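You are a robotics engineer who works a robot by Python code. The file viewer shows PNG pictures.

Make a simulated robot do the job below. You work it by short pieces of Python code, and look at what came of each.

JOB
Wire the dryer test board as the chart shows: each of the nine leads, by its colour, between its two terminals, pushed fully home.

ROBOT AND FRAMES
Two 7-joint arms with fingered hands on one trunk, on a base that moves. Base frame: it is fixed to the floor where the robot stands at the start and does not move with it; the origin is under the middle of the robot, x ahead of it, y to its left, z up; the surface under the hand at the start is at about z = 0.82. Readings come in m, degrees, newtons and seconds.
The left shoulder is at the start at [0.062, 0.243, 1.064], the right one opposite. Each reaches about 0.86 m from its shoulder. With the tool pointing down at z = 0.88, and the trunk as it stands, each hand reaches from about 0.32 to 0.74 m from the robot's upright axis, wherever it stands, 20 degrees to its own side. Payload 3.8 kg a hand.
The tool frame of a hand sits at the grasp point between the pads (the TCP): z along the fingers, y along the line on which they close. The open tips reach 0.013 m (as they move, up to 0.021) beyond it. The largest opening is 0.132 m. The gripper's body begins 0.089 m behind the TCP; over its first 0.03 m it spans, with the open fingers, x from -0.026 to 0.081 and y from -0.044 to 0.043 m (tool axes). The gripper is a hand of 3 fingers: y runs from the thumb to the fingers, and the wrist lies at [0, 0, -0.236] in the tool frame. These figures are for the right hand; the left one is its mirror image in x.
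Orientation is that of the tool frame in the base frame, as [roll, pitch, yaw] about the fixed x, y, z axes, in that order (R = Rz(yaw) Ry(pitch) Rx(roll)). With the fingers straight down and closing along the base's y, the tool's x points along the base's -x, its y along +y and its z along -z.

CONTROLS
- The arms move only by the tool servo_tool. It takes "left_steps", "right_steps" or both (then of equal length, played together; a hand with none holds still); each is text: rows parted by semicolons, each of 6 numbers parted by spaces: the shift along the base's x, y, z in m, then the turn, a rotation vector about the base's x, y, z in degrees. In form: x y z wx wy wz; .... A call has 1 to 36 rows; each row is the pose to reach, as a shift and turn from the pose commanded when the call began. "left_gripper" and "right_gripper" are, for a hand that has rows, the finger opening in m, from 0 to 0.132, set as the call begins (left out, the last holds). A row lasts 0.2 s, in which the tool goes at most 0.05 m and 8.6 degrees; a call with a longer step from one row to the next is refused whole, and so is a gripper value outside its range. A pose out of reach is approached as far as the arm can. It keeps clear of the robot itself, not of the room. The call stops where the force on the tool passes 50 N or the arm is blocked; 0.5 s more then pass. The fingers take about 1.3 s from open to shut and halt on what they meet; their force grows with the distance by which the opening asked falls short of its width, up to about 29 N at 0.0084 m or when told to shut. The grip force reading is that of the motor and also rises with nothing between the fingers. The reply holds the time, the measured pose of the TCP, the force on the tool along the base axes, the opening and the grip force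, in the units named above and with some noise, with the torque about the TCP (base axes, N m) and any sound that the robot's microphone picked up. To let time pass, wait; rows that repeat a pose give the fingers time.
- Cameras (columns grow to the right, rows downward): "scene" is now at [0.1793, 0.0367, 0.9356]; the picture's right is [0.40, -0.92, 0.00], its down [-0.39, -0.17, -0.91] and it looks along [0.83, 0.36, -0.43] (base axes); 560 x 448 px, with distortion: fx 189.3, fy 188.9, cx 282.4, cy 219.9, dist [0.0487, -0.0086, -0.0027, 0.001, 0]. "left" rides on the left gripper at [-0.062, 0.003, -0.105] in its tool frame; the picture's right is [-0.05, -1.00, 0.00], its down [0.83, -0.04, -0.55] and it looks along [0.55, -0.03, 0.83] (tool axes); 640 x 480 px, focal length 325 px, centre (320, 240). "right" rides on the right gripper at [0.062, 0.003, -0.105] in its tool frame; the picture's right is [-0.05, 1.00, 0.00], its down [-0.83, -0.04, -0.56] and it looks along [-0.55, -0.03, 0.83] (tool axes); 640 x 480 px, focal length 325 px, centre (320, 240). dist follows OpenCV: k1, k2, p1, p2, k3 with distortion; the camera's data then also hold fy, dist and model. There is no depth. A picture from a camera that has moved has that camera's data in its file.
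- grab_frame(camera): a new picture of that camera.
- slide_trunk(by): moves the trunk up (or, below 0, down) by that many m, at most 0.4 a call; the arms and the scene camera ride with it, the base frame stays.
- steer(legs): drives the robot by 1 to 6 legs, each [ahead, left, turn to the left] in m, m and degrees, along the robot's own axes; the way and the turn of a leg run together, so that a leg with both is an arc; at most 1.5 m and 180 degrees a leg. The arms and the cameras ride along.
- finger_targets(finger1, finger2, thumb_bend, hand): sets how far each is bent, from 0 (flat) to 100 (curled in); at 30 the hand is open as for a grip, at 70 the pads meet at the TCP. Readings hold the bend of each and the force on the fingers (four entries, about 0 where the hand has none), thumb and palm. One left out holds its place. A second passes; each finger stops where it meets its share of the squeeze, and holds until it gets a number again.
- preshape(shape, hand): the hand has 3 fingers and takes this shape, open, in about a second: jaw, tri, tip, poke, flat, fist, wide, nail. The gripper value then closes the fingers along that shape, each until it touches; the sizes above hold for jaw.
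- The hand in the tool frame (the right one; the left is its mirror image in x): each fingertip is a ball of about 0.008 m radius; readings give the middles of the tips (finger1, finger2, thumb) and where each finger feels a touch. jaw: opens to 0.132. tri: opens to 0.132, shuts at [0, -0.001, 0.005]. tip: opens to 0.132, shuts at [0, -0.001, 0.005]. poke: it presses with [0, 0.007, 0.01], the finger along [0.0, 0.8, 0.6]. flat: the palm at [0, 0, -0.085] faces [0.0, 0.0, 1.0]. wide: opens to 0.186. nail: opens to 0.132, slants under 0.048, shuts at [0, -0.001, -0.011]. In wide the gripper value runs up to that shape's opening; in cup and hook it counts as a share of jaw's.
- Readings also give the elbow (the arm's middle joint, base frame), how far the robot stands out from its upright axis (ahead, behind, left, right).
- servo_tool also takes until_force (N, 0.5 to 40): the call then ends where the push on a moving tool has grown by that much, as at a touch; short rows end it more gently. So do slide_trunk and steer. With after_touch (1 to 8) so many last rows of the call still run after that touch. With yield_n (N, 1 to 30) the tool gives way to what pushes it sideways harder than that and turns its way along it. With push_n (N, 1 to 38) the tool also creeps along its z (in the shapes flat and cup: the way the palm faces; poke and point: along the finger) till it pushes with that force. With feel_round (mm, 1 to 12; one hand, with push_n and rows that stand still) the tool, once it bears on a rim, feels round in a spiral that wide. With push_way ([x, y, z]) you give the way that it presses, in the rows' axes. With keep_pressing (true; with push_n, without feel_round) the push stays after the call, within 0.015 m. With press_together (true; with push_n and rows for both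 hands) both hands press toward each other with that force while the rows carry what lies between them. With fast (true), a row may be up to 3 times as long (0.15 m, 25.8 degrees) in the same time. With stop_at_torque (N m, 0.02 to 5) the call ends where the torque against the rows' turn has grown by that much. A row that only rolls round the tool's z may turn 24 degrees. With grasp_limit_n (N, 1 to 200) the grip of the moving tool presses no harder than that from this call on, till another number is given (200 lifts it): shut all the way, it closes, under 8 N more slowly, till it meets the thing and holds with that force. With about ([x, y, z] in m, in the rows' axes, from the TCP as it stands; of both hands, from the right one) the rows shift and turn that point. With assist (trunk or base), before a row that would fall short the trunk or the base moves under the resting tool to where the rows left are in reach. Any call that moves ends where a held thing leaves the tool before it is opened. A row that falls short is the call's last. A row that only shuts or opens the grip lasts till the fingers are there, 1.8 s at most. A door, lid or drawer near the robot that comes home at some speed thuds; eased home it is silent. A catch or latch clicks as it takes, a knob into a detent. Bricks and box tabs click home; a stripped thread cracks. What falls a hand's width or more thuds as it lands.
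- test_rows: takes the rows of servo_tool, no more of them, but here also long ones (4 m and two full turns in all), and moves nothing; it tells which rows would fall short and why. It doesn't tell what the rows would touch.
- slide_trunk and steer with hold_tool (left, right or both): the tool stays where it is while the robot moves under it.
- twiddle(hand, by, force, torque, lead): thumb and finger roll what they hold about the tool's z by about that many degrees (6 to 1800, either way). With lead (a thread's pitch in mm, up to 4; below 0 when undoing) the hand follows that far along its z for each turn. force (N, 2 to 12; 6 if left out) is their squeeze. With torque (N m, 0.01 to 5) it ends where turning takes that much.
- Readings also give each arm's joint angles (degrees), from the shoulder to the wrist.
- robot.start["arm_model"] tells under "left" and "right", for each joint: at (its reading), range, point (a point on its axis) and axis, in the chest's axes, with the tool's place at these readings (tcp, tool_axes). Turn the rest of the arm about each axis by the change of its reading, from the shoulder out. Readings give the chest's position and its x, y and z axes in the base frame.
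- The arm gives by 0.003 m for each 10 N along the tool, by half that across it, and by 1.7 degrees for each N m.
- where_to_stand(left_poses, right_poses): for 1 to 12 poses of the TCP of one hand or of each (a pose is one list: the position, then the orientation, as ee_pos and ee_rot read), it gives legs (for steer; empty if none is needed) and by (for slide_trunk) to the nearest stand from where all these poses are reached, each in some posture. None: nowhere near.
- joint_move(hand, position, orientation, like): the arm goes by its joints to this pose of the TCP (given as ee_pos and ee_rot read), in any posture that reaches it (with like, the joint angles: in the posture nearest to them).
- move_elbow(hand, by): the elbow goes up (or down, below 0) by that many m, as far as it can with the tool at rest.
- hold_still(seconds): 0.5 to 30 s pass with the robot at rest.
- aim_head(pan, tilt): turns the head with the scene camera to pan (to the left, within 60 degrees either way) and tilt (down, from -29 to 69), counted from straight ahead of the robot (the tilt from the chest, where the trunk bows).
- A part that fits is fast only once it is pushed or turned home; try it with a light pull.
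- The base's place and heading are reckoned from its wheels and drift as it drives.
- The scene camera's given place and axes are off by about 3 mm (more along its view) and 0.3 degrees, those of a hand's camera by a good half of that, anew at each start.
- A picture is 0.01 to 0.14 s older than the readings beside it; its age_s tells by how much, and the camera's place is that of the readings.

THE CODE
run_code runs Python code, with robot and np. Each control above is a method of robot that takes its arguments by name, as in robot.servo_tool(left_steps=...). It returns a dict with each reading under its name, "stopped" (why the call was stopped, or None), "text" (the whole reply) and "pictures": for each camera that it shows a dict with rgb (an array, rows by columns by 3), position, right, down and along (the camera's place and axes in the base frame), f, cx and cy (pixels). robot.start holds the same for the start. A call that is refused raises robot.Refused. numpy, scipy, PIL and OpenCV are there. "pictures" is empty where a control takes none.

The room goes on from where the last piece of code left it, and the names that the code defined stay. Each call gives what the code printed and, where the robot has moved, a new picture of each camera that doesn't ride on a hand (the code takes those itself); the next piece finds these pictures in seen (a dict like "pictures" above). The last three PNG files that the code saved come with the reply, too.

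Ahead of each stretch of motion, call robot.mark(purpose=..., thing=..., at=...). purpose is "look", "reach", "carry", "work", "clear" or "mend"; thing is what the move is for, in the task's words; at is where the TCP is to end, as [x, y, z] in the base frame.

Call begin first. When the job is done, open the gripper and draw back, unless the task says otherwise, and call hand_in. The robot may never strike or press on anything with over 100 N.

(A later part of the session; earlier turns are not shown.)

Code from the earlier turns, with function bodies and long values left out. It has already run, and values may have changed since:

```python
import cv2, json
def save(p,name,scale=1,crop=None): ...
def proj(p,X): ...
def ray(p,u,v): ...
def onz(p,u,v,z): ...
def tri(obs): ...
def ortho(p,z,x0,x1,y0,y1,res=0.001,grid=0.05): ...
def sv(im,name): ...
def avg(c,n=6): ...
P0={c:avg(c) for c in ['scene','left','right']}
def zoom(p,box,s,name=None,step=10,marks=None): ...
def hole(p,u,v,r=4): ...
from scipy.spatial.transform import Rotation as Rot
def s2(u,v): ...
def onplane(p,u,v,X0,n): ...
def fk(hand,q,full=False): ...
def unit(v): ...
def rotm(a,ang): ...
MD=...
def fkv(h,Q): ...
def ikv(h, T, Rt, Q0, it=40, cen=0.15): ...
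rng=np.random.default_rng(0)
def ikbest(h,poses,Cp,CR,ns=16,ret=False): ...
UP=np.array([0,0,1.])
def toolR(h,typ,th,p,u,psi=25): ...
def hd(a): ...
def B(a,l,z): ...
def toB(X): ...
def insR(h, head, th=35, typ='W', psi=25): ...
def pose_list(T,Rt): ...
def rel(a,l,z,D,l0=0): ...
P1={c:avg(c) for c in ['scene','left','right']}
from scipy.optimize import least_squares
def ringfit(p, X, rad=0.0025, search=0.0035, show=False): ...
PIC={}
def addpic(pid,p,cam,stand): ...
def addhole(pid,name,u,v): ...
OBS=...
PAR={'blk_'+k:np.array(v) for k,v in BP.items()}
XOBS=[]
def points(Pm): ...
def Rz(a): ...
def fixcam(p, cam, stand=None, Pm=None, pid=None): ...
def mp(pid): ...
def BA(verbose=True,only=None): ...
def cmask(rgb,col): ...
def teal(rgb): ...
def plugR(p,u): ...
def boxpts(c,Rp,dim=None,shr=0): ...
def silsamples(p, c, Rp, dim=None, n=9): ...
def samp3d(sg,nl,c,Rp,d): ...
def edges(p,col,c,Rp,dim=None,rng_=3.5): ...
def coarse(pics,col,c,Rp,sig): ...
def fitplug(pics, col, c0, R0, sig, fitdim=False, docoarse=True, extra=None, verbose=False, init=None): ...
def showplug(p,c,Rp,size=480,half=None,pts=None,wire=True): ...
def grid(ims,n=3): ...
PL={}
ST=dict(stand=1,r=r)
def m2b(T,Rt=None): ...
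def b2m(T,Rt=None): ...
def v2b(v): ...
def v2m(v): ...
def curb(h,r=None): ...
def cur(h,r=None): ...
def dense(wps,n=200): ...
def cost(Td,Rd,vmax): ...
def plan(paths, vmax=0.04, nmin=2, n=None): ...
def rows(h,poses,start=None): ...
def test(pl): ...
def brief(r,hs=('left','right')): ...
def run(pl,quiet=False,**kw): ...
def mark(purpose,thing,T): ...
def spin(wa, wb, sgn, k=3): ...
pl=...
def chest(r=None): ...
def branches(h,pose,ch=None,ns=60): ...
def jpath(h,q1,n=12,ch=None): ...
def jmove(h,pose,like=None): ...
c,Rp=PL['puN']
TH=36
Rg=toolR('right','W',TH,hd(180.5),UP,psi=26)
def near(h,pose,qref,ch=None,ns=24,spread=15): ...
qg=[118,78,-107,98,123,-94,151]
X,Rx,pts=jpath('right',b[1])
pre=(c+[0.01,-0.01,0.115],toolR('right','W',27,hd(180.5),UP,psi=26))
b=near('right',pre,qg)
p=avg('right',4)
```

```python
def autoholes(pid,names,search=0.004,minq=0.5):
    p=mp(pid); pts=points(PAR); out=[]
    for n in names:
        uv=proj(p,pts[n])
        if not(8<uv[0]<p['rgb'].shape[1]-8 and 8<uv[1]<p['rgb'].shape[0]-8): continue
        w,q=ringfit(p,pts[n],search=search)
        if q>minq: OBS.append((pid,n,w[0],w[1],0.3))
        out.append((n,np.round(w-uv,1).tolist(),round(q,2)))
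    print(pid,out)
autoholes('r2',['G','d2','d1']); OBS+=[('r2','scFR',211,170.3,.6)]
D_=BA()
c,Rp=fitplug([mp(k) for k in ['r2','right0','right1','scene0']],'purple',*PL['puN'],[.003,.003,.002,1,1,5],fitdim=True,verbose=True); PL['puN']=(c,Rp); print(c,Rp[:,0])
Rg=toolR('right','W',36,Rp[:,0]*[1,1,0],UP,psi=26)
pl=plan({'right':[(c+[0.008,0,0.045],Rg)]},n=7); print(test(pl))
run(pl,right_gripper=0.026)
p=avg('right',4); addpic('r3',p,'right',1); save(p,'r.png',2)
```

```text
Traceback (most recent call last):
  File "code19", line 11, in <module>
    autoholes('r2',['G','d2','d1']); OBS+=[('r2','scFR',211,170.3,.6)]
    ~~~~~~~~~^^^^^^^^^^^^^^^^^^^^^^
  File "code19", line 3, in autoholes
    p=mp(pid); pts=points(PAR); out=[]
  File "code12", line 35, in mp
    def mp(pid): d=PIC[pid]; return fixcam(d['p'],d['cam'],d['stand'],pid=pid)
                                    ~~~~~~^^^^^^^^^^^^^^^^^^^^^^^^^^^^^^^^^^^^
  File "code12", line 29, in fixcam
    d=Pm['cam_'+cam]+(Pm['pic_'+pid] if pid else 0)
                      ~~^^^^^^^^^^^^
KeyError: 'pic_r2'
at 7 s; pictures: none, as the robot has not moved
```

```python
def addpic(pid,p,cam,stand=None): PIC[pid]=dict(p=p,cam=cam,stand=ST['stand'] if stand is None else stand); PAR['pic_'+pid]=np.zeros(6)
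PAR['pic_r2']=np.zeros(6)
autoholes('r2',['G','d2','d1']); OBS+=[('r2','scFR',211,170.3,.6)]
D_=BA()
c,Rp=fitplug([mp(k) for k in ['r2','right0','right1','scene0']],'purple',*PL['puN'],[.003,.003,.002,1,1,5],fitdim=True,verbose=True); PL['puN']=(c,Rp); print(c,Rp[:,0])
Rg=toolR('right','W',36,Rp[:,0]*[1,1,0],UP,psi=26)
pl=plan({'right':[(c+[0.008,0,0.045],Rg)]},n=7); tx=test(pl); print(tx)
if 'short' not in tx:
    run(pl,right_gripper=0.026)
    p=avg('right',4); addpic('r3',p,'right',1); save(p,'r.png',2)
```

```text
r2 [('G', [-4.0, -1.6], 0.74), ('d2', [-3.7, -1.3], 0.76), ('d1', [-3.3, -1.2], 0.8)]
blk_G [  45.6 -221.   853.5] +- [0.3 0.5 1.6]
blk_d [  45.5 -143.7  859.4] +- [0.2 0.3 1.5]
blk_m [ 155.6 -221.9  883.8] +- [0.4 0.5 1.6]
blk_f [260.7 -98.6 855.7] +- [0.7 0.3 1.7]
blk_L [ 55.5 -36.4 859.6] +- [0.3 0.2 1.5]
blk_h [ 65.7 162.5 867.3] +- [0.2 0.3 1.6]
blk_t [239.7   3.5 875.1] +- [1.6 0.3 2.5]
blk_s [200.8 172.2 859.8] +- [2.4 1.9 4. ]
misc [ 36.1 260.2 299.4  11.3 832.5] +- [0.1 0.5 0.7 0.2 1.6]
cam_left [-1.4  0.5  0.3 -0.1 -0.2  1.4] +- [1.2 1.2 1.6 3.  2.3 2.2]
cam_right [-0.3  0.3  1.3 -2.8 -1.7 -1.5] +- [0.6 1.2 1.1 1.8 1.6 1.8]
cam_scene [-1.1 -0.8  5.4 -2.7 -2.9 -5.4] +- [1.1 1.8 0.8 5.  2.8 2.1]
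st_0 [387.4 247.   98.9] +- [1.  0.9 2.2]
st_1 [387.5 246.3  98.7] +- [0.7 0.5 2.3]
{'right0': 0.15, 'right1': 0.15, 'left0': 0.13, 'left1': 0.06, 'scene0': 0.3, 'scene1': 0.14, 'r2': 0.11}
purple shift mm [ 0.5  0.1 -0.3] turn [ 1.1 -0.  -0.2] sd [0.2 0.1 0.1] [1.1 0.8 0.6] n [55, 22, 32, 22] rms 0.64 dims 25.5 11.1
[ 0.04217768 -0.31916307  0.82677347] [-0.99994732 -0.00818391 -0.00619586]
every row is in reach
right fingertips at the last pose, as now bent (base frame): [[0.456, -0.14, 0.881], [0.437, -0.131, 0.894], [0.486, 0.003, 0.85]]
t 9.3 stopped: None {"right joints allow a turn about the tool's z of": [20.0, -330.0]}
  >> right joints allow a turn about the tool's z of: [20.0, -330.0]
  right map [ 0.0513 -0.3182  0.872 ] z [-0.59 -0.01 -0.81] F [-0.9 -0.2 -0.4] gap 0.0296 grip 8.6 bend [64.0, 64.0, 60.0] ff [0.0, 0.0, 0.0, 0.1, 0.1, 0.1]
     tips [[0.0112, 0.0175, 0.0038], [-0.0118, 0.0183, 0.0039], [0.0002, -0.0236, 0.0036]] q [123.3, 79.8, -107.1, 97.7, 125.7, -98.3, 152.0] {}
   off target mm [1.1 1.  0.2] deg 0.3
at 9 s; pictures: scene, r.png
```

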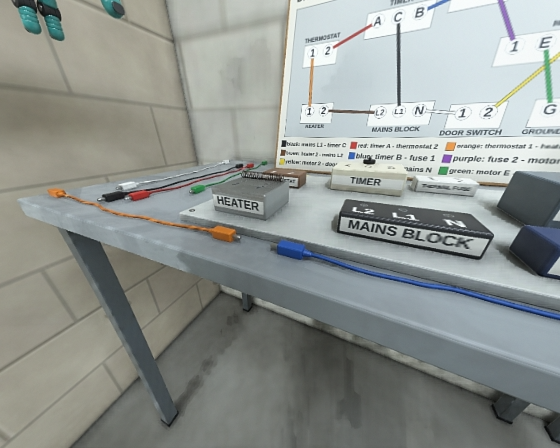

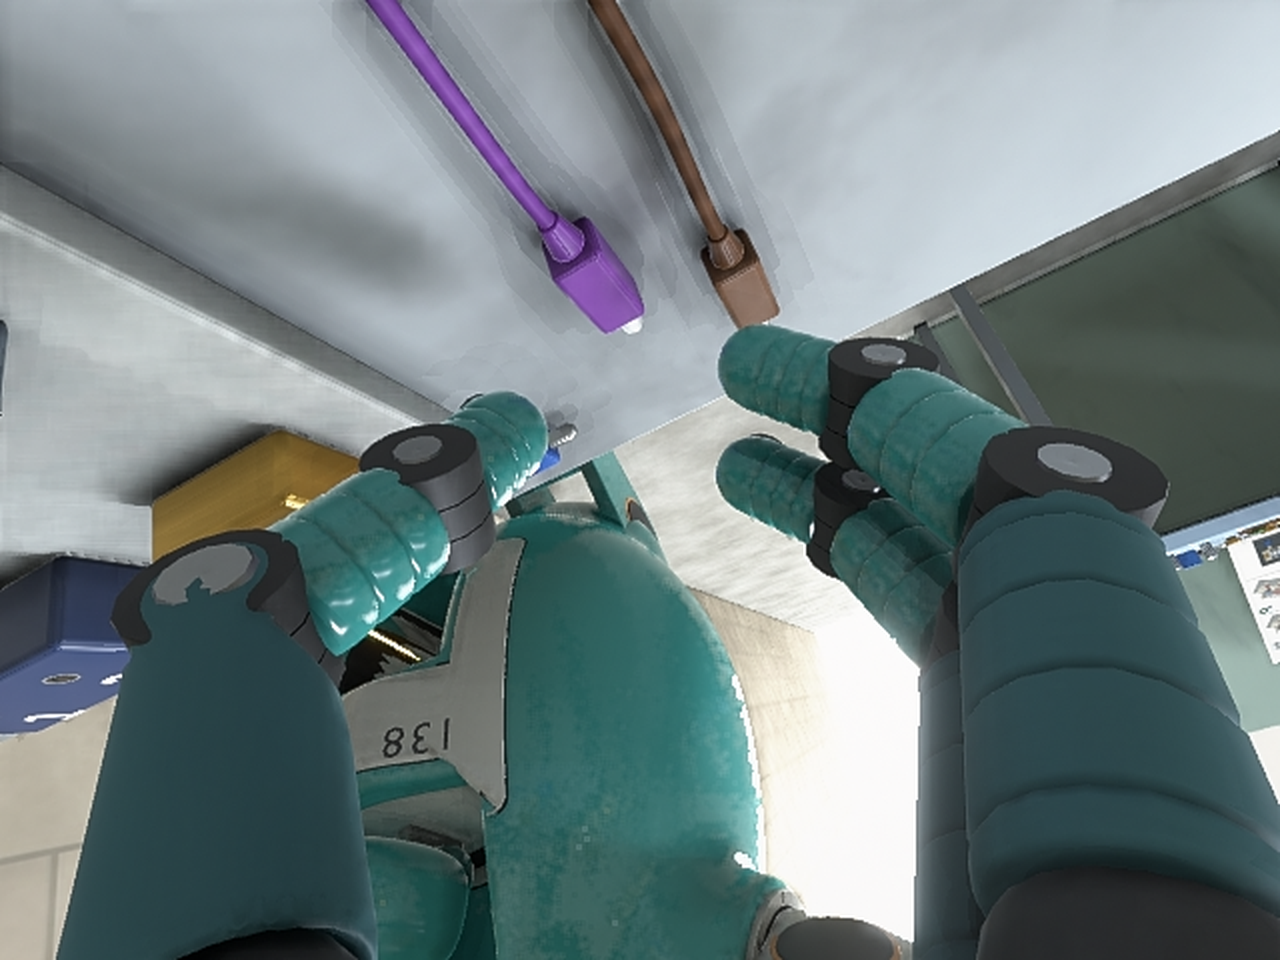

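```python
def fing(h,**k):
    r=robot.finger_targets(hand=h,**k); ST['r']=r; brief(r,[h]); return r
fing('right',finger1=63,finger2=100,thumb_bend=63)
p=avg('right',4); addpic('r4',p,'right',1); save(p,'r.png',2)
```

```text
t 10.6 stopped: None {}
  right map [ 0.0513 -0.3181  0.8725] z [-0.59 -0.01 -0.81] F [0.  0.  0.2] gap 0.0266 grip 0.0 bend [63.0, 89.0, 63.0] ff [0.1, 0.0, 0.0, 0.0, 0.1, 0.0]
     tips [[0.0117, 0.019, 0.0047], [-0.0125, -0.0199, -0.0227], [-0.0005, -0.0203, 0.0038]] q [123.2, 79.8, -107.0, 97.8, 125.7, -98.4, 152.0] {}
at 11 s; pictures: scene, r.png
```

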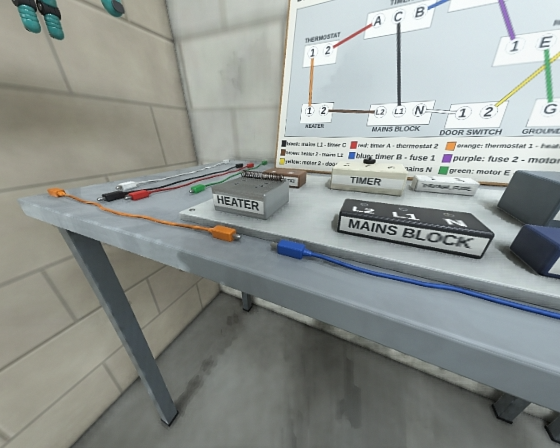

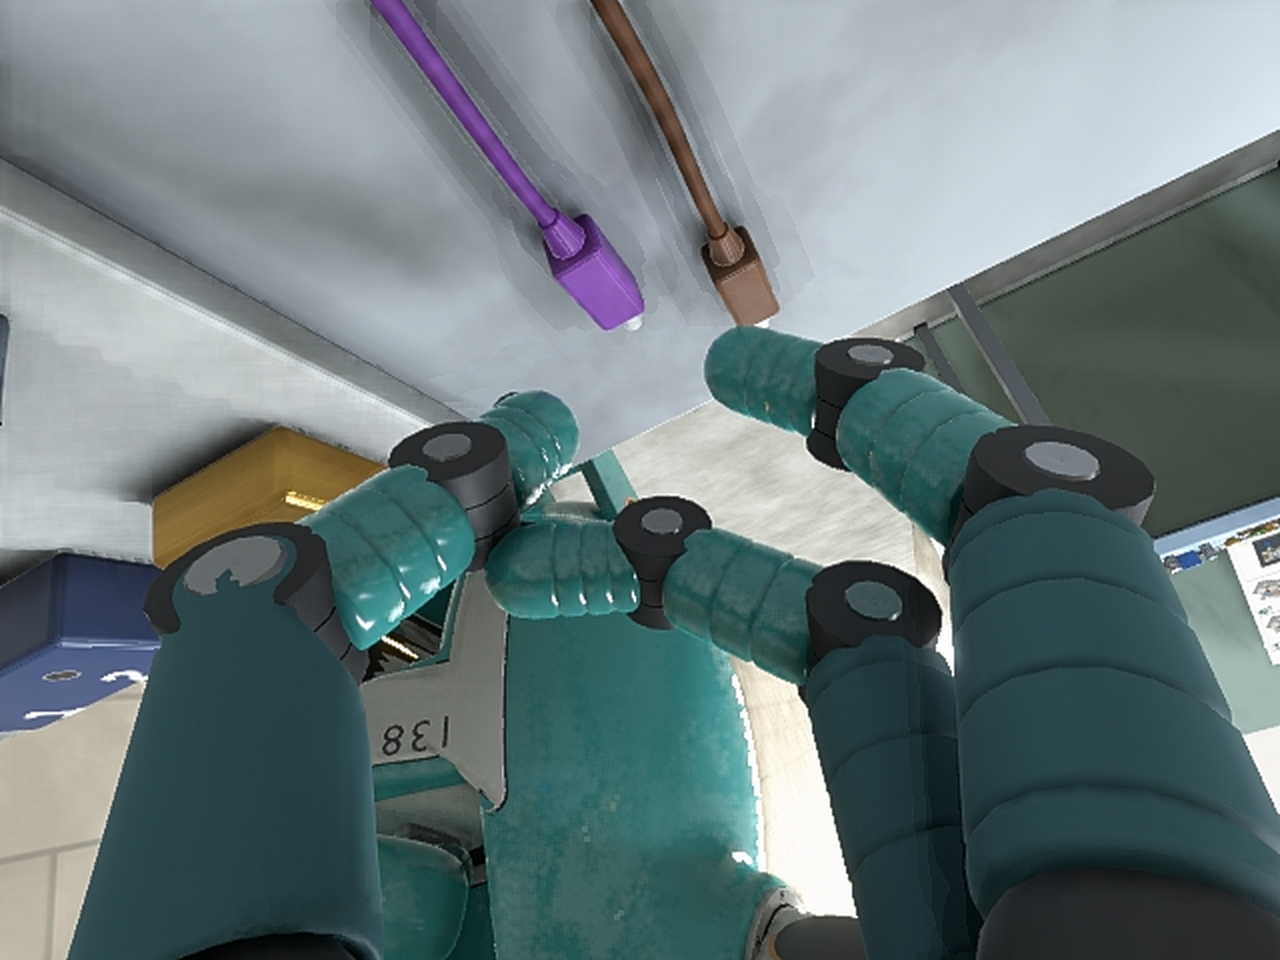

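```python
def toolcam(p,h,r=None):
    # corrected camera in the tool frame
    q=fixcam(p,h); T,Rt=curb(h,r); q['position']=Rt.T@(q['position']-T)
    for k in('right','down','along'): q[k]=Rt.T@q[k]
    return q
q=toolcam(PIC['r4']['p'],'right'); print({k:np.round(q[k],4) for k in('position','right','down','along')})
def onx(q,u,v,x): o,d=ray(q,u,v); return o+d*(x-o[0])/d[0]
for n,uv,x in [('F1 dip',(871,353),.021),('F1 pip',(1062,460),.0235),('F2 dip',(661,521),-.003),('F2 pip',(873,599),-.0005),('T dip',(448,446),.010),('T pip',(232,565),.0125)]:
    print(n,onx(q,uv[0]/2,uv[1]/2,x).round(4))
im=zoom(q,(200,90,440,330),5)
for t in ST['r']['right_fingertips']:
    uv=proj(q,np.array(t)); rad=q['f']*0.008/((np.array(t)-q['position'])@q['along']); cv2.circle(im,(int((uv[0]-200)*5),int((uv[1]-90)*5)),int(rad*5),(255,0,0),1)
sv(im,'r.png')
autoholes('r4',['d2'])
ps=[mp(k) for k in ['r4','r2','right0','right1']]
c,Rp=fitplug(ps,'purple',*PL['puN'],[.002,.002,.002,1,1,3],fitdim=True,verbose=True); print(c,Rp[:,0]); PL['puN']=(c,Rp)
sv(grid([showplug(p,c,Rp,600) for p in ps[:2]],2),'f.png')
```

```text
{'position': array([ 0.0596,  0.0043, -0.1043]), 'right': array([-0.0515,  0.9987,  0.0015]), 'down': array([-0.8294, -0.042 , -0.5571]), 'along': array([-0.5563, -0.0299,  0.8305])}
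F1 dip [ 0.021   0.0355 -0.0163]
F1 pip [ 0.0235  0.0439 -0.05  ]
F2 dip [-0.003   0.0042 -0.0227]
F2 pip [-0.0005  0.0308 -0.044 ]
T dip [ 0.01   -0.0279 -0.0187]
T pip [ 0.0125 -0.0451 -0.0479]
r4 [('d2', [-2.8, 1.7], 0.66)]
purple shift mm [-0.1 -0.3  0.6] turn [ 0.4 -0.9  0.2] sd [0.2 0.1 0.2] [0.8 1.  0.4] n [65, 54, 23, 34] rms 0.77 dims 25.3 11.3
[ 0.04227145 -0.31886493  0.82741051] [-0.99989742 -0.01103717  0.00912844]
at 11 s; pictures: r.png, f.png
```

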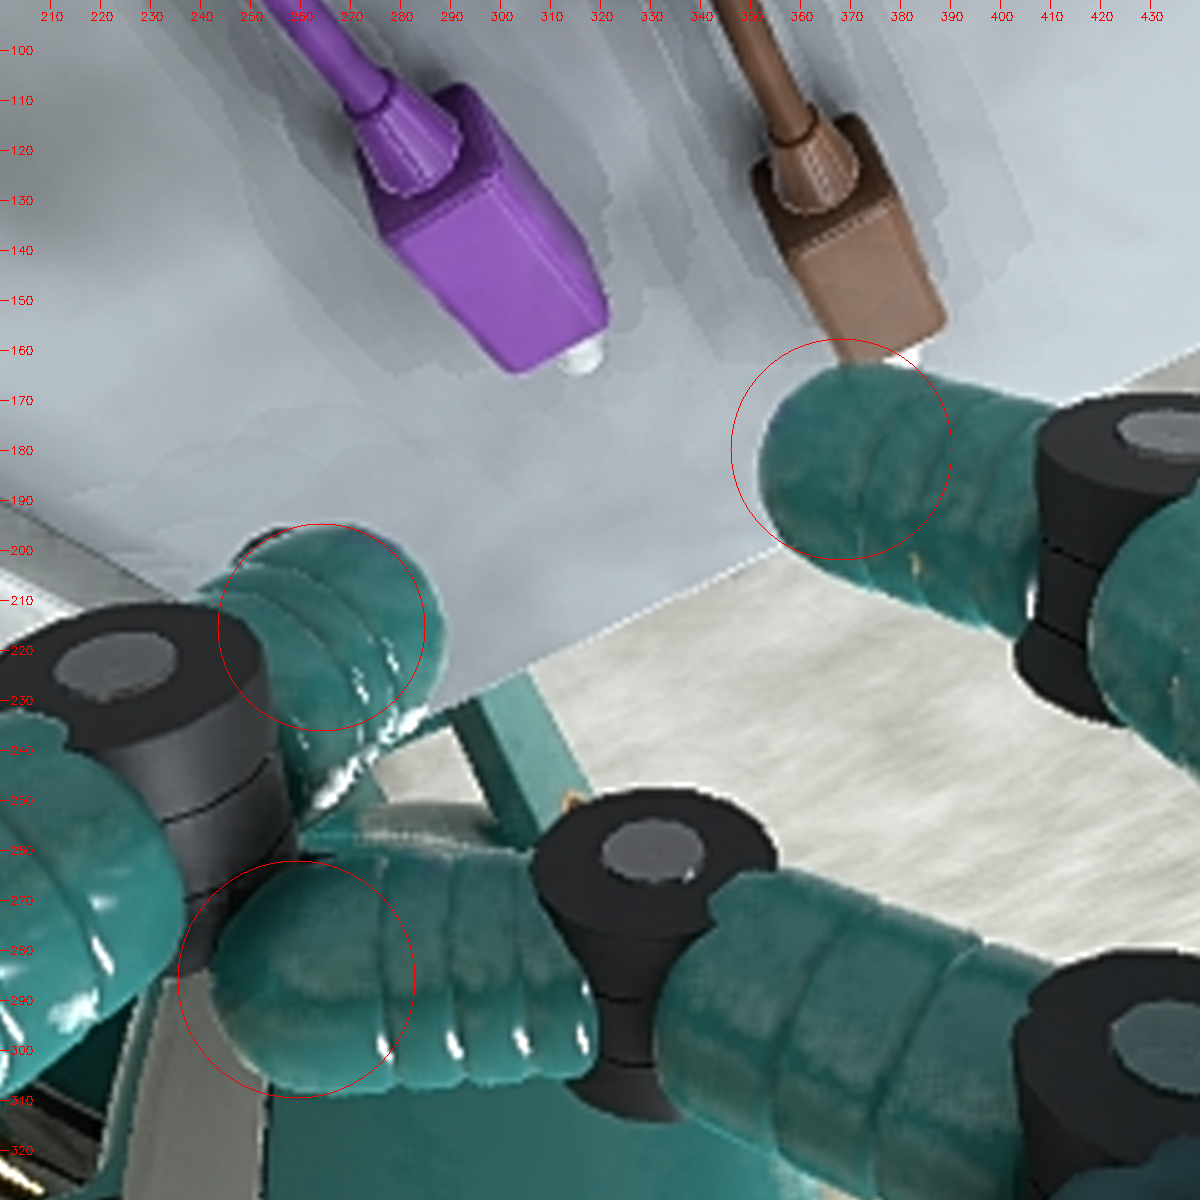

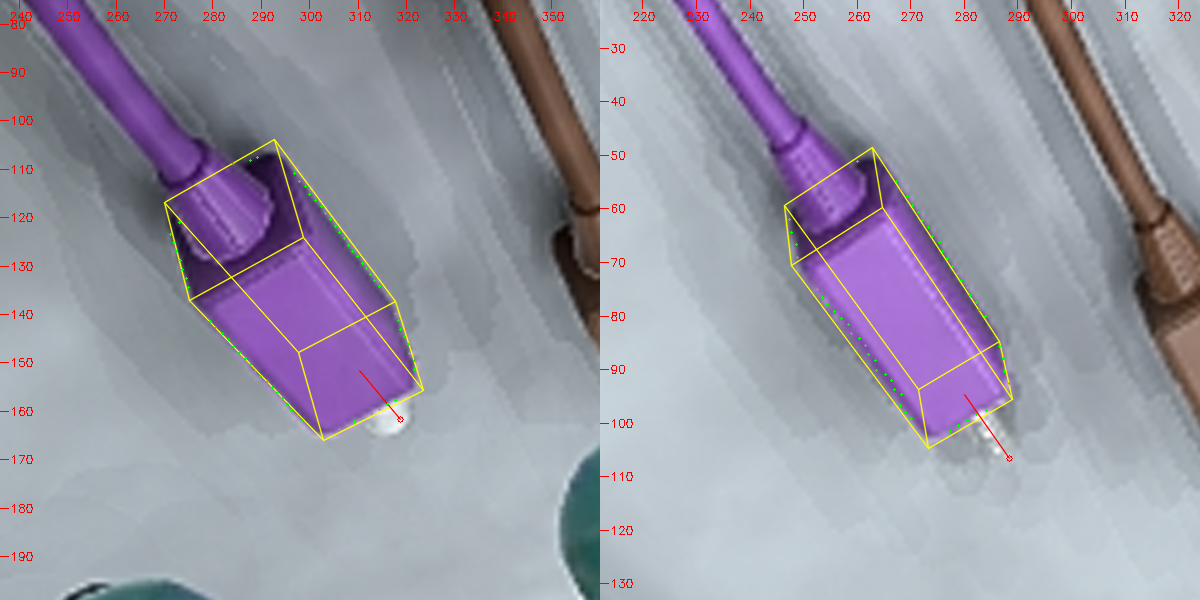

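```python
def rawtc(p,T,Rt): return (Rt.T@(p['position']-T)*1e3).round(1), (Rt.T@np.stack([p['right'],p['down'],p['along']],1)).T.round(4).ravel()
def E(pos,rot): return np.array(pos),Rot.from_euler('xyz',rot,degrees=True).as_matrix()
print(rawtc(P0['right'],*E([0.3721,0.0098,1.116],[179.9,0,179.9])))
print(rawtc(P1['right'],*E([0.4141,0.2567,1.1144],[-179.9,0,-174.3])))
print(rawtc(PIC['r4']['p'],*curb('right')))
print(rawtc(P0['left'],*E([0.3783,0.3993,1.0503],[180,-.1,-179.9])))
print(rawtc(P1['left'],*E([0.3823,0.6461,1.0505],[180,0,-174.2])))
for i in range(3):
    g=robot.grab_frame(camera='right'); print(g['text'],g['taken'],g['pictures']['right']['position'],g['pictures']['right']['along'])
print(PIC['r3']['p']['position'],PIC['r4']['p']['position'],ST['r']['right_ee_pos'])
T,Rt=fk('right',ST['r']['right_joint angles']); print(np.array(ST['r']['chest axes']).T@T+ST['r']['chest position'])
print(robot.start['pictures'].keys(), ST['r']['pictures'].keys())
print(ST['r']['text'])
```

```text
(array([  62.1,    3.4, -103.9]), array([-4.860e-02,  9.989e-01,  1.000e-04, -8.314e-01, -4.040e-02,
       -5.543e-01, -5.535e-01, -2.700e-02,  8.324e-01]))
(array([  60.9,    3.8, -106.6]), array([-0.0516,  0.9987, -0.0023, -0.8308, -0.0442, -0.5547, -0.5542,
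       -0.0266,  0.832 ]))
(array([  60.6,    4.6, -105.2]), array([-5.180e-02,  9.987e-01, -8.000e-04, -8.309e-01, -4.350e-02,
       -5.547e-01, -5.540e-01, -2.810e-02,  8.320e-01]))
(array([ -61. ,    3.8, -106.5]), array([-4.870e-02, -9.989e-01, -2.000e-04,  8.327e-01, -4.040e-02,
       -5.521e-01,  5.515e-01, -2.700e-02,  8.338e-01]))
(array([ -62. ,    3.8, -105.9]), array([-5.160e-02, -9.986e-01,  4.000e-04,  8.318e-01, -4.320e-02,
       -5.532e-01,  5.526e-01, -2.820e-02,  8.331e-01]))
taken  [ 0.5768 -0.0846  0.9269] [-0.9051  0.1729 -0.3883]
taken  [ 0.5768 -0.0846  0.9269] [-0.9051  0.1729 -0.3883]
taken  [ 0.5768 -0.0846  0.9269] [-0.9051  0.1729 -0.3883]
[ 0.578  -0.0844  0.926 ] [ 0.5768 -0.0846  0.9269] [0.4699, -0.0652, 0.8725]
[ 0.46861443 -0.06595166  0.87303247]
dict_keys(['scene', 'right', 'left']) dict_keys([])
t: 10.6
left_ee_pos: [0.3823, 0.646, 1.0506]
left_ee_rot: [180.0, 0.0, -174.2]
left_force: [0.7, -0.5, -1.1]
left_mean force: [0.05, -0.03, -0.07]
left_ft_torque: [-0.01, -0.01, 0.01]
left_finger_gap: 0.1318
left_gripper_force: 0.0
left_shape: jaw
left_bend: [30.0, 30.0, 30.0]
left_finger forces: [0.1, 0.0, 0.0, 0.0, 0.0, 0.0]
left_fingertips: [[-0.0118, 0.0743, 0.0047], [0.0122, 0.0736, 0.0048], [-0.0001, -0.0752, 0.004]]
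left_joint angles: [8.8, 110.5, 46.7, 106.6, -63.2, 109.0, -55.2]
left_elbow: [0.1282, 0.7558, 1.1777]
right_ee_pos: [0.4699, -0.0652, 0.8725]
right_ee_rot: [162.1, 31.8, -25.2]
right_force: [0.0, 0.0, 0.2]
right_mean force: [-0.01, 0.08, 0.0]
right_ft_torque: [0.03, -0.01, 0.0]
right_finger_gap: 0.0266
right_gripper_force: 0.0
right_shape: fingers
right_bend: [63.0, 89.0, 63.0]
right_finger forces: [0.1, 0.0, 0.0, 0.0, 0.1, 0.0]
right_fingertips: [[0.0117, 0.019, 0.0047], [-0.0125, -0.0199, -0.0227], [-0.0005, -0.0203, 0.0038]]
right_joint angles: [123.2, 79.8, -107.0, 97.8, 125.7, -98.4, 152.0]
right_elbow: [0.3867, -0.2244, 1.1641]
trunk travel left (down, up): [-0.375, 0.107]
robot x, y, heading: [0.0465, 0.2097, 5.9]
stands out: [0.596, 0.28, 0.61, 0.548]
chest position: [0.0868, 0.2143, 1.0739]
chest axes: [[0.8876, 0.0888, -0.452], [-0.0995, 0.995, 0.0], [0.4498, 0.045, 0.892]]
head pan, tilt: [23.5, 25.2]
at 11 s; pictures: none, as the robot has not moved
```

```python
def mount(h):
    s=1 if h=='right' else -1
    al=unit([-0.553*s,-0.0275,0.8326]); rt=np.array([-0.0503,0.9987*s,0.0]); rt=unit(rt-al*(rt@al))
    return np.array([0.0616*s,0.0034,-0.1054]),np.stack([rt,np.cross(al,rt),al],1)
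def fuse(p,h,T,Rt):
    mp_,mR=mount(h); q=dict(p); q['position']=(p['position']+T+Rt@mp_)/2
    Mx=(np.stack([p['right'],p['down'],p['along']],1)+Rt@mR)/2; U_,_,V_=np.linalg.svd(Mx); q['right'],q['down'],q['along']=(U_@V_).T
    return q
def snap(pid,cam,n=4):
    p=avg(cam,n)
    if cam!='scene': p=fuse(p,cam,*curb(cam))
    addpic(pid,p,cam); return p
def tcam(p,h):
    # the picture with its camera in the tool frame (mount only)
    mp_,mR=mount(h); q={k:v for k,v in p.items()}; q['position']=mp_; q['right'],q['down'],q['along']=mR.T
    return fixcam(q,h)
def toolof(q,h):
    # tool pose implied by a corrected camera q
    t=tcam(q,h); Rt=np.stack([q['right'],q['down'],q['along']],1)@np.stack([t['right'],t['down'],t['along']],1).T
    return q['position']-Rt@t['position'],Rt
PIC['right0']['p']=fuse(P0['right'],'right',*E([0.3721,0.0098,1.116],[179.9,0,179.9]))
PIC['right1']['p']=fuse(P1['right'],'right',*E([0.4141,0.2567,1.1144],[-179.9,0,-174.3]))
PIC['left0']['p']=fuse(P0['left'],'left',*E([0.3783,0.3993,1.0503],[180,-.1,-179.9]))
PIC['left1']['p']=fuse(P1['left'],'left',*E([0.3823,0.6461,1.0505],[180,0,-174.2]))
PIC['r4']['p']=fuse(PIC['r4']['p'],'right',*curb('right'))
import inspect
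src_BA='''
def BA(verbose=True,only=None,pids=None):
    keys=[k for k in PAR if (only is None or only(k)) and not(k.startswith('pic_') and not any(o[0]==k[4:] for o in OBS))]; sizes=[len(PAR[k]) for k in keys]; off=np.cumsum([0]+sizes)
    def unpack(x):
        Pm=dict(PAR); Pm.update({k:x[off[i]:off[i+1]] for i,k in enumerate(keys)}); return Pm
    bypic={}
    for o in OBS:
        if pids is None or o[0] in pids: bypic.setdefault(o[0],[]).append(o)
    def res(x,det=False):
        Pm=unpack(x); pts=points(Pm); r=[];D={}
        for pid,os_ in bypic.items():
            d=PIC[pid]; q=fixcam(d['p'],d['cam'],d['stand'],Pm,pid)
            e=proj(q,np.array([pts[o[1]] for o in os_]))-np.array([o[2:4] for o in os_]); D[pid]=(os_,e)
            r.append((e/np.array([o[4] for o in os_])[:,None]).ravel())
            r.append(Pm['pic_'+pid]/np.r_[[.0007 if d['cam']=='scene' else .0006]*3,[np.radians(.1)]*3])
        for c,(sp,sr) in dict(left=(.0018,.2),right=(.0018,.2),scene=(.003,.35)).items():
            r.append(Pm['cam_'+c]/np.r_[sp,sp,sp*1.5,[np.radians(sr)]*3])
        n=1
        while 'st_%d'%n in Pm: r.append((Pm['st_%d'%n]-Pm['st_%d'%(n-1)])/[.004,.004,np.radians(.4)]); n+=1
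        r.append([(Pm['misc'][0]-.036)/.0002,(Pm['misc'][1]-.26)/.001,(Pm['misc'][2]-.3)/.001])
        for f in XOBS: r.append(np.atleast_1d(f(Pm,pts)))
        return D if det else np.concatenate(r)
    x0=np.concatenate([PAR[k] for k in keys])
    s=least_squares(res,x0,x_scale=1e-3,loss='soft_l1',f_scale=2,max_nfev=15)
    PAR.update({k:v.copy() for k,v in unpack(s.x).items()})
    if verbose:
        sd=np.sqrt(np.diag(np.linalg.pinv(s.jac.T@s.jac)))
        for i,k in enumerate(keys):
            if not k.startswith('pic_') or verbose==2: print(k,(PAR[k]*1000).round(1),'+-',(sd[off[i]:off[i+1]]*1000).round(1))
        print({pid:round(float(np.sqrt((e**2).mean())),2) for pid,(o,e) in res(s.x,True).items()})
    return res(s.x,True)
'''
exec(src_BA); D_=BA()
p=avg('right',4); q=tcam(p,'right')
im=zoom(q,(200,90,440,330),5)
for t in ST['r']['right_fingertips']:
    uv=proj(q,np.array(t)); rad=q['f']*0.008/((np.array(t)-q['position'])@q['along']); cv2.circle(im,(int((uv[0]-200)*5),int((uv[1]-90)*5)),int(rad*5),(255,0,0),1)
sv(im,'r.png')
```

```text
blk_G [  45.5 -220.6  853.2] +- [0.3 0.5 1.5]
blk_d [  45.5 -143.3  859.2] +- [0.2 0.4 1.5]
blk_m [ 155.6 -221.5  883.4] +- [0.5 0.5 1.6]
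blk_f [260.6 -98.3 855.2] +- [0.7 0.3 1.7]
blk_L [ 55.5 -36.1 859.4] +- [0.3 0.3 1.5]
blk_h [ 65.6 162.4 867.3] +- [0.2 0.4 1.5]
blk_t [239.5   3.7 874.6] +- [1.6 0.3 2.4]
blk_s [200.8 172.3 859. ] +- [2.4 1.9 4. ]
misc [ 36.1 259.9 299.   11.3 832.3] +- [0.1 0.5 0.7 0.2 1.5]
cam_left [-1.   0.4  0.7  0.1  0.1  1.5] +- [1.2 1.3 1.6 3.  2.4 2.4]
cam_right [ 0.2  0.2  1.9 -2.1 -1.9 -2. ] +- [0.7 1.2 1.1 2.  1.8 2. ]
cam_scene [-1.3 -0.4  5.5 -2.3 -1.6 -5.6] +- [1.2 1.8 1.  5.2 3.2 2.4]
st_0 [387.6 246.5  99.2] +- [1.1 1.  2.4]
st_1 [387.3 246.   99.9] +- [0.8 0.7 2.5]
{'right0': 0.14, 'right1': 0.14, 'left0': 0.13, 'left1': 0.06, 'scene0': 0.29, 'scene1': 0.08, 'r2': 0.11, 'r4': 0.04}
at 11 s; pictures: r.png
```

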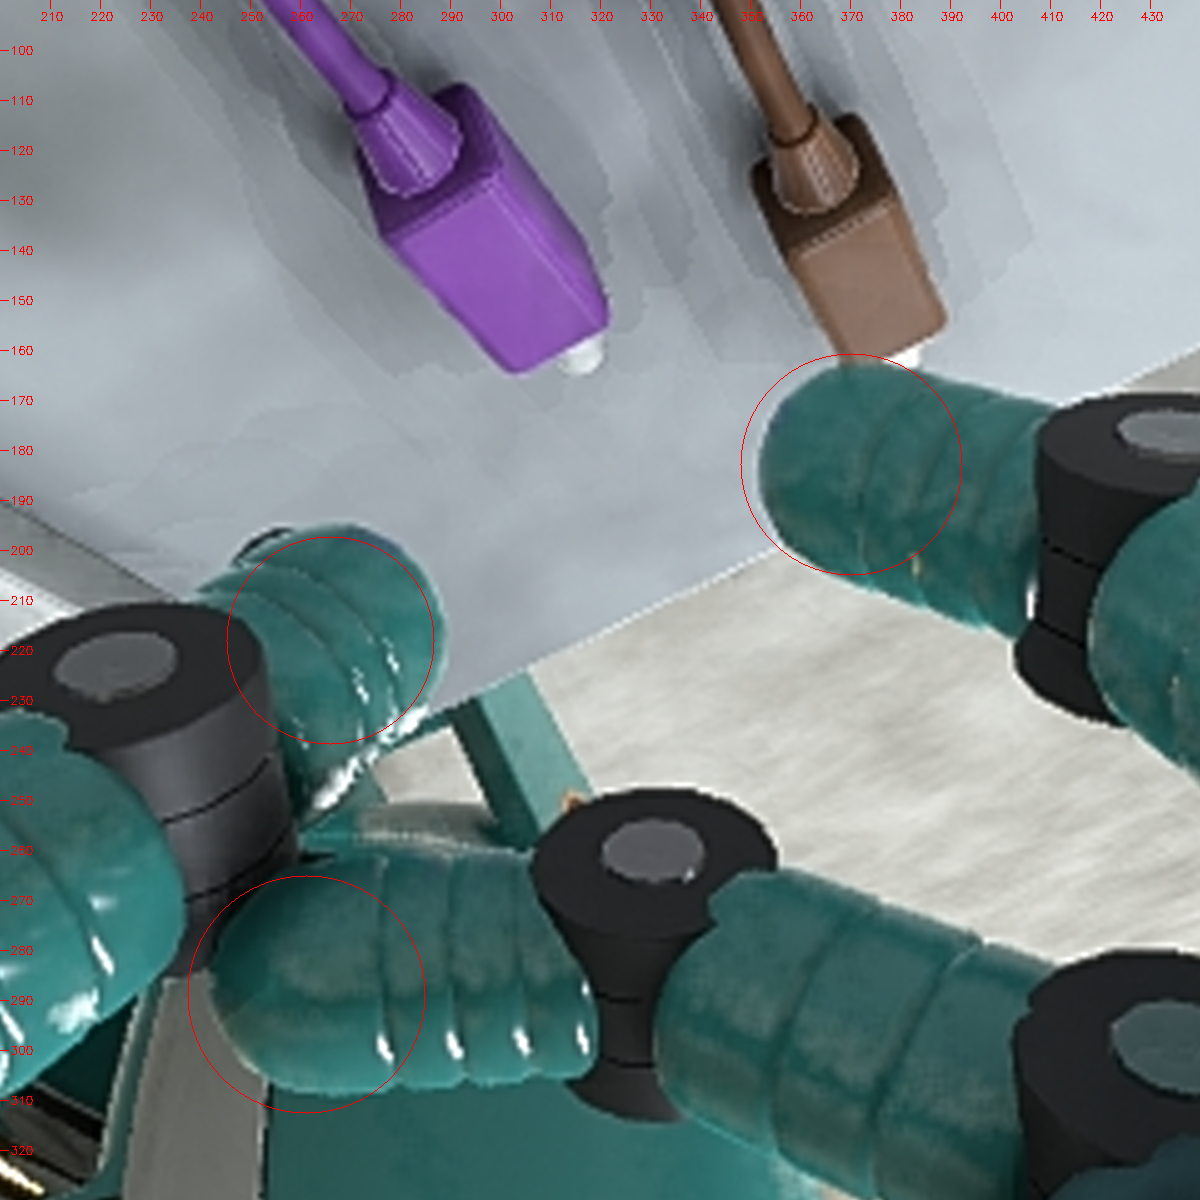

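```python
r=fing('right',finger1=64.5,thumb_bend=65.5)
ps=[mp(k) for k in ['r4','r2','right0','right1']]
c,Rp=fitplug(ps,'purple',*PL['puN'],[.002,.002,.002,1,1,3],verbose=True); print(c,Rp[:,0]); PL['puN']=(c,Rp)
tips=np.array(r['right_fingertips']); T,Rt=toolof(mp('r4'),'right')
print('tips in plug frame',((tips@Rt.T+T-c)@Rp*1e3).round(1)); print(T,cur('right')[0])
```

```text
t 11.7 stopped: None {}
  right map [ 0.0512 -0.3179  0.8725] z [-0.59 -0.01 -0.81] F [-0.  -0.3  0. ] gap 0.0177 grip 0.1 bend [64.0, 100.0, 66.0] ff [0.0, 0.0, 0.1, 0.0, 0.0, 0.0]
     tips [[0.012, 0.0184, 0.0048], [-0.0123, -0.0214, -0.0432], [0.0006, -0.0118, -0.0002]] q [123.2, 79.8, -107.0, 97.8, 125.7, -98.4, 152.0] {}
purple shift mm [ 0.3  0.1 -0.7] turn [ 0.2  0.2 -0.1] sd [0.1 0.1 0.2] [0.6 0.7 0.4] n [65, 56, 22, 34] rms 0.62 
[ 0.04193602 -0.31898793  0.82667432] [-0.9999377  -0.00925796  0.00623627]
tips in plug frame [[ -7.1  23.2  39.8]
 [-31.7 -21.7  82.9]
 [-12.6  -8.9  43.2]]
[ 0.04998981 -0.3186057   0.87267853] [ 0.05116031 -0.3178701   0.8725    ]
at 12 s; pictures: scene
```

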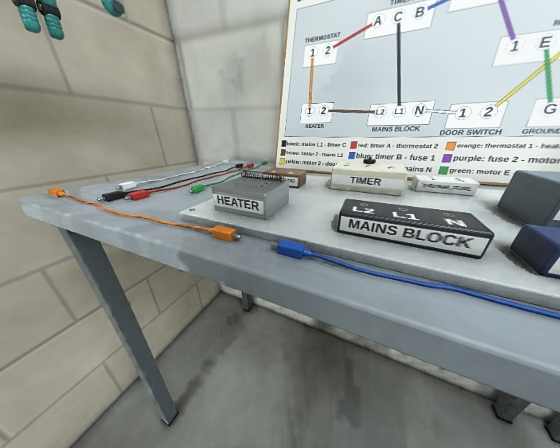

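```python
def showtips(p,h,box=(180,90,460,400),s=4,r=None):
    q=tcam(p,h); im=zoom(q,box,s,step=20)
    for t,rr in zip((r or ST['r'])[h+'_fingertips'],(.0075,.0075,.008)):
        uv=proj(q,np.array(t)); rad=q['f']*rr/((np.array(t)-q['position'])@q['along']); cv2.circle(im,(int((uv[0]-box[0])*s),int((uv[1]-box[1])*s)),int(rad*s),(255,0,0),1)
    return im
p=avg('right',4); sv(showtips(p,'right',(100,90,560,460),3),'r.png'); print(r['text'])
```

```text
t: 11.7
left_ee_pos: [0.3823, 0.646, 1.0506]
left_ee_rot: [180.0, 0.0, -174.2]
left_force: [-0.5, 0.4, 0.7]
left_mean force: [-0.02, -0.09, -0.31]
left_ft_torque: [0.02, -0.01, -0.03]
left_finger_gap: 0.1318
left_gripper_force: 0.0
left_shape: jaw
left_bend: [30.0, 30.0, 30.0]
left_finger forces: [0.0, 0.1, 0.0, 0.1, 0.0, 0.1]
left_fingertips: [[-0.0118, 0.0743, 0.0047], [0.0122, 0.0736, 0.0048], [-0.0001, -0.0752, 0.004]]
left_joint angles: [8.8, 110.5, 46.7, 106.6, -63.2, 109.0, -55.2]
left_elbow: [0.1282, 0.7558, 1.1777]
right_ee_pos: [0.4699, -0.0652, 0.8725]
right_ee_rot: [162.1, 31.8, -25.2]
right_force: [0.0, -0.3, 0.0]
right_mean force: [0.06, -0.26, -0.03]
right_ft_torque: [0.0, -0.01, -0.02]
right_finger_gap: 0.0177
right_gripper_force: 0.1
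right_shape: fingers
right_bend: [64.0, 100.0, 66.0]
right_finger forces: [0.0, 0.0, 0.1, 0.0, 0.0, 0.0]
right_fingertips: [[0.012, 0.0184, 0.0048], [-0.0123, -0.0214, -0.0432], [0.0006, -0.0118, -0.0002]]
right_joint angles: [123.2, 79.8, -107.0, 97.8, 125.7, -98.4, 152.0]
right_elbow: [0.3867, -0.2244, 1.1641]
trunk travel left (down, up): [-0.375, 0.107]
robot x, y, heading: [0.0465, 0.2097, 5.9]
stands out: [0.596, 0.28, 0.61, 0.548]
chest position: [0.0868, 0.2143, 1.0739]
chest axes: [[0.8876, 0.0888, -0.452], [-0.0995, 0.995, 0.0], [0.4498, 0.045, 0.892]]
head pan, tilt: [23.5, 25.2]
at 12 s; pictures: r.png
```

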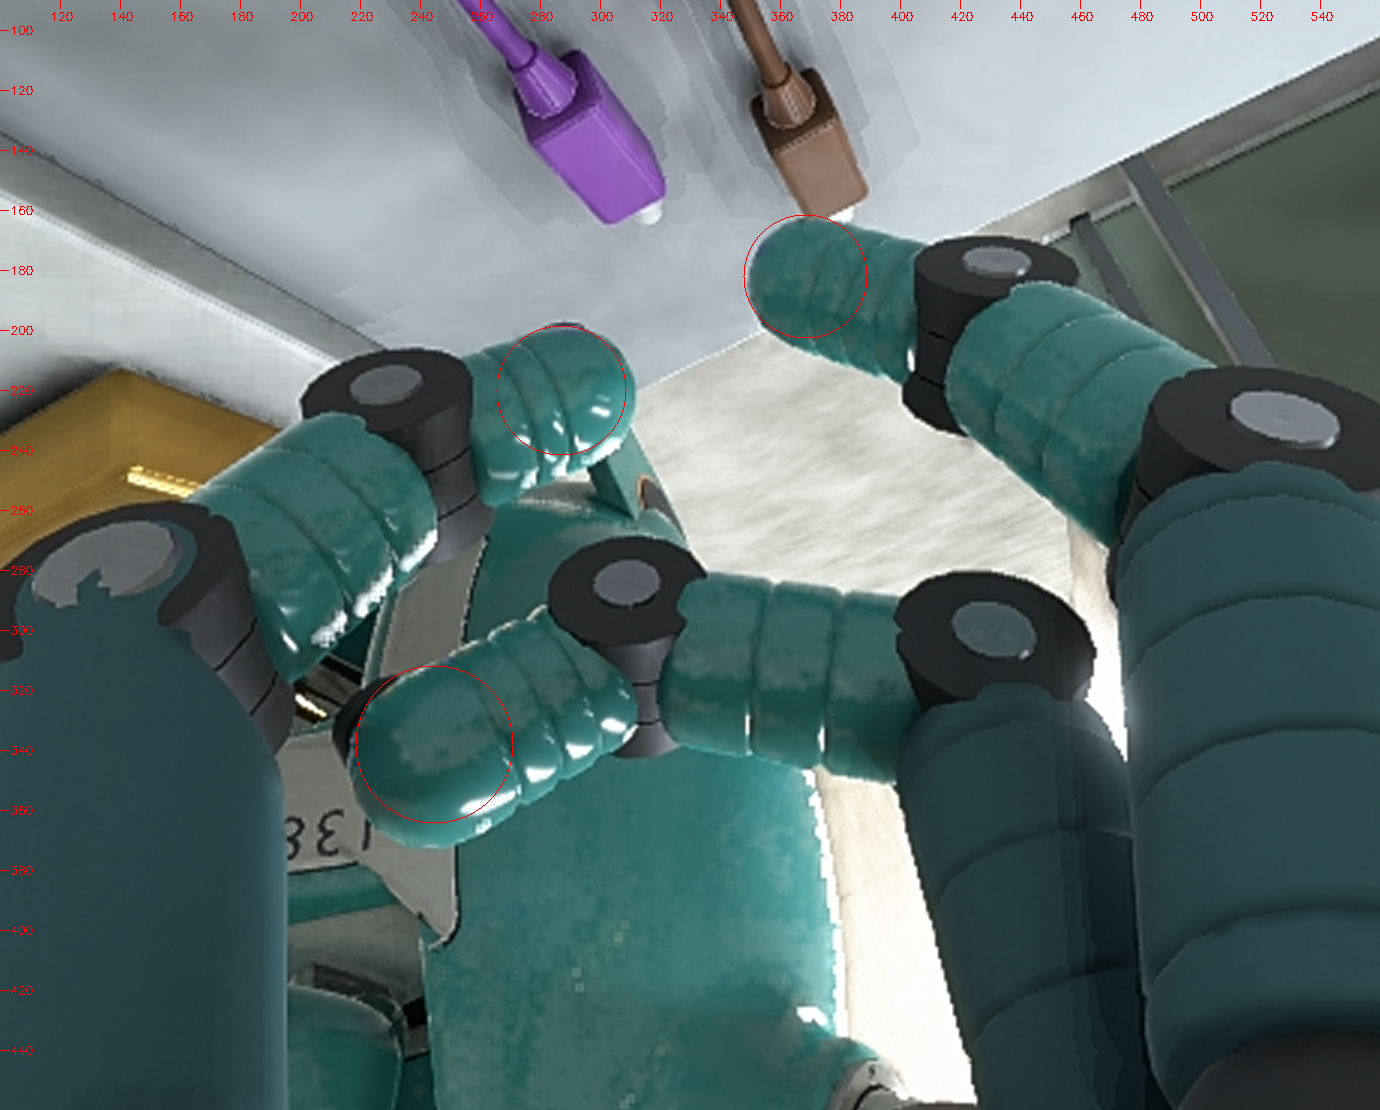

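```python
def step(h,d,n=3,rot=None,about=None,quiet=False,hold=0,**kw):
    # relative move in the map frame, eased; rot = rotation vector in degrees, about = point (map, from TCP)
    f={1:[1],2:[.5,1],3:[.3,.75,1]}.get(n) or list(0.5-0.5*np.cos(np.pi*(0.08+0.92*np.arange(1,n+1)/n)))
    if kw.get('until_force'): f=list(np.arange(1,n+1)/n)
    f=f+[1]*hold; d=v2b(d); w=v2b(rot if rot is not None else [0,0,0])
    if about is not None: kw['about']=[float(x) for x in v2b(about)]
    r=robot.servo_tool(**{h+'_steps':'; '.join('%.5f %.5f %.5f %.3f %.3f %.3f'%(*(d*t),*(w*t)) for t in f)},**kw); ST['r']=r
    if not quiet: brief(r,[h])
    return r
def tipsin(h,pid,c,Rp,r=None):
    T,Rt=toolof(mp(pid),h); return ((np.array((r or ST['r'])[h+'_fingertips'])@Rt.T+T-c)@Rp*1e3).round(1)
step('right',[-0.0072,0.0062,-0.026],4)
p=snap('r5','right'); q=mp('r5')
c5,Rp5=fitplug([q],'purple',c,Rp,[.002,.002,.0005,.5,.5,2],verbose=True)
print(tipsin('right','r5',c5,Rp5))
sv(np.hstack([cv2.resize(showtips(p,'right',(220,100,440,320),3),(660,660)),showplug(q,c5,Rp5,660)]),'r.png')
```

```text
t 12.9 stopped: None {"right joints allow a turn about the tool's z of": [20.0, -330.0]}
  >> right joints allow a turn about the tool's z of: [20.0, -330.0]
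  right map [ 0.043  -0.3124  0.846 ] z [-0.59 -0.01 -0.81] F [-1.   0.2  0.4] gap 0.0164 grip 0.0 bend [64.0, 100.0, 66.0] ff [0.1, 0.0, 0.0, 0.0, 0.1, 0.1]
     tips [[0.012, 0.0184, 0.0048], [-0.0123, -0.0214, -0.0432], [0.0, -0.0096, -0.0025]] q [120.4, 79.1, -107.4, 99.8, 124.3, -94.4, 153.1] {}
purple shift mm [-1.2 -0.1  0.2] turn [0.  0.3 0.3] sd [0.5 0.1 0.3] [0.4 0.5 0.3] n [70] rms 0.26 
[[  1.1  15.3  13.2]
 [-23.9 -29.4  56.2]
 [ -4.6 -14.8  19.3]]
at 13 s; pictures: scene, r.png
```

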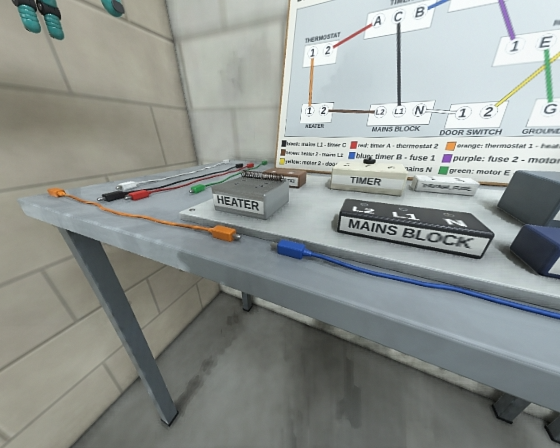

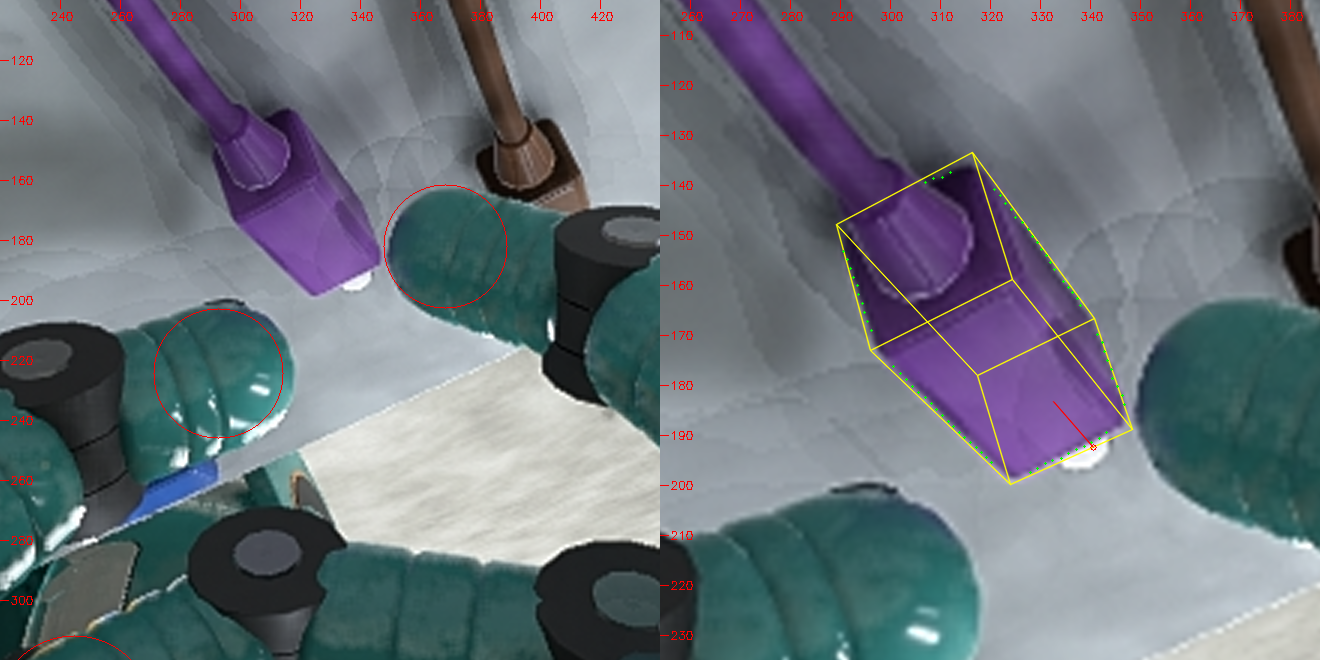

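```python
r=fing('right',thumb_bend=63.5)
p=snap('r6','right'); q=mp('r6')
c5,Rp5=fitplug([q],'purple',c5,Rp5,[.002,.002,.0005,.5,.5,2],verbose=True)
print(tipsin('right','r6',c5,Rp5))
sv(showtips(p,'right',(100,90,560,460),3),'r.png')
```

```text
t 13.8 stopped: None {}
  right map [ 0.0431 -0.3125  0.8463] z [-0.59 -0.01 -0.81] F [ 0.3  0.7 -0.4] gap 0.0192 grip 0.0 bend [64.0, 100.0, 64.0] ff [0.0, 0.0, 0.0, 0.0, 0.0, 0.0]
     tips [[0.012, 0.0184, 0.0048], [-0.0123, -0.0214, -0.0432], [0.0008, -0.0129, -0.002]] q [120.5, 79.1, -107.3, 99.8, 124.3, -94.4, 153.1] {}
purple shift mm [-0.3  0.   0.5] turn [ 0.1  0.2 -0.1] sd [0.5 0.1 0.4] [0.4 0.5 0.4] n [70] rms 0.29 
[[  1.3  15.4  12.9]
 [-23.9 -29.3  55.9]
 [ -5.9 -17.4  17.5]]
at 14 s; pictures: scene, r.png
```

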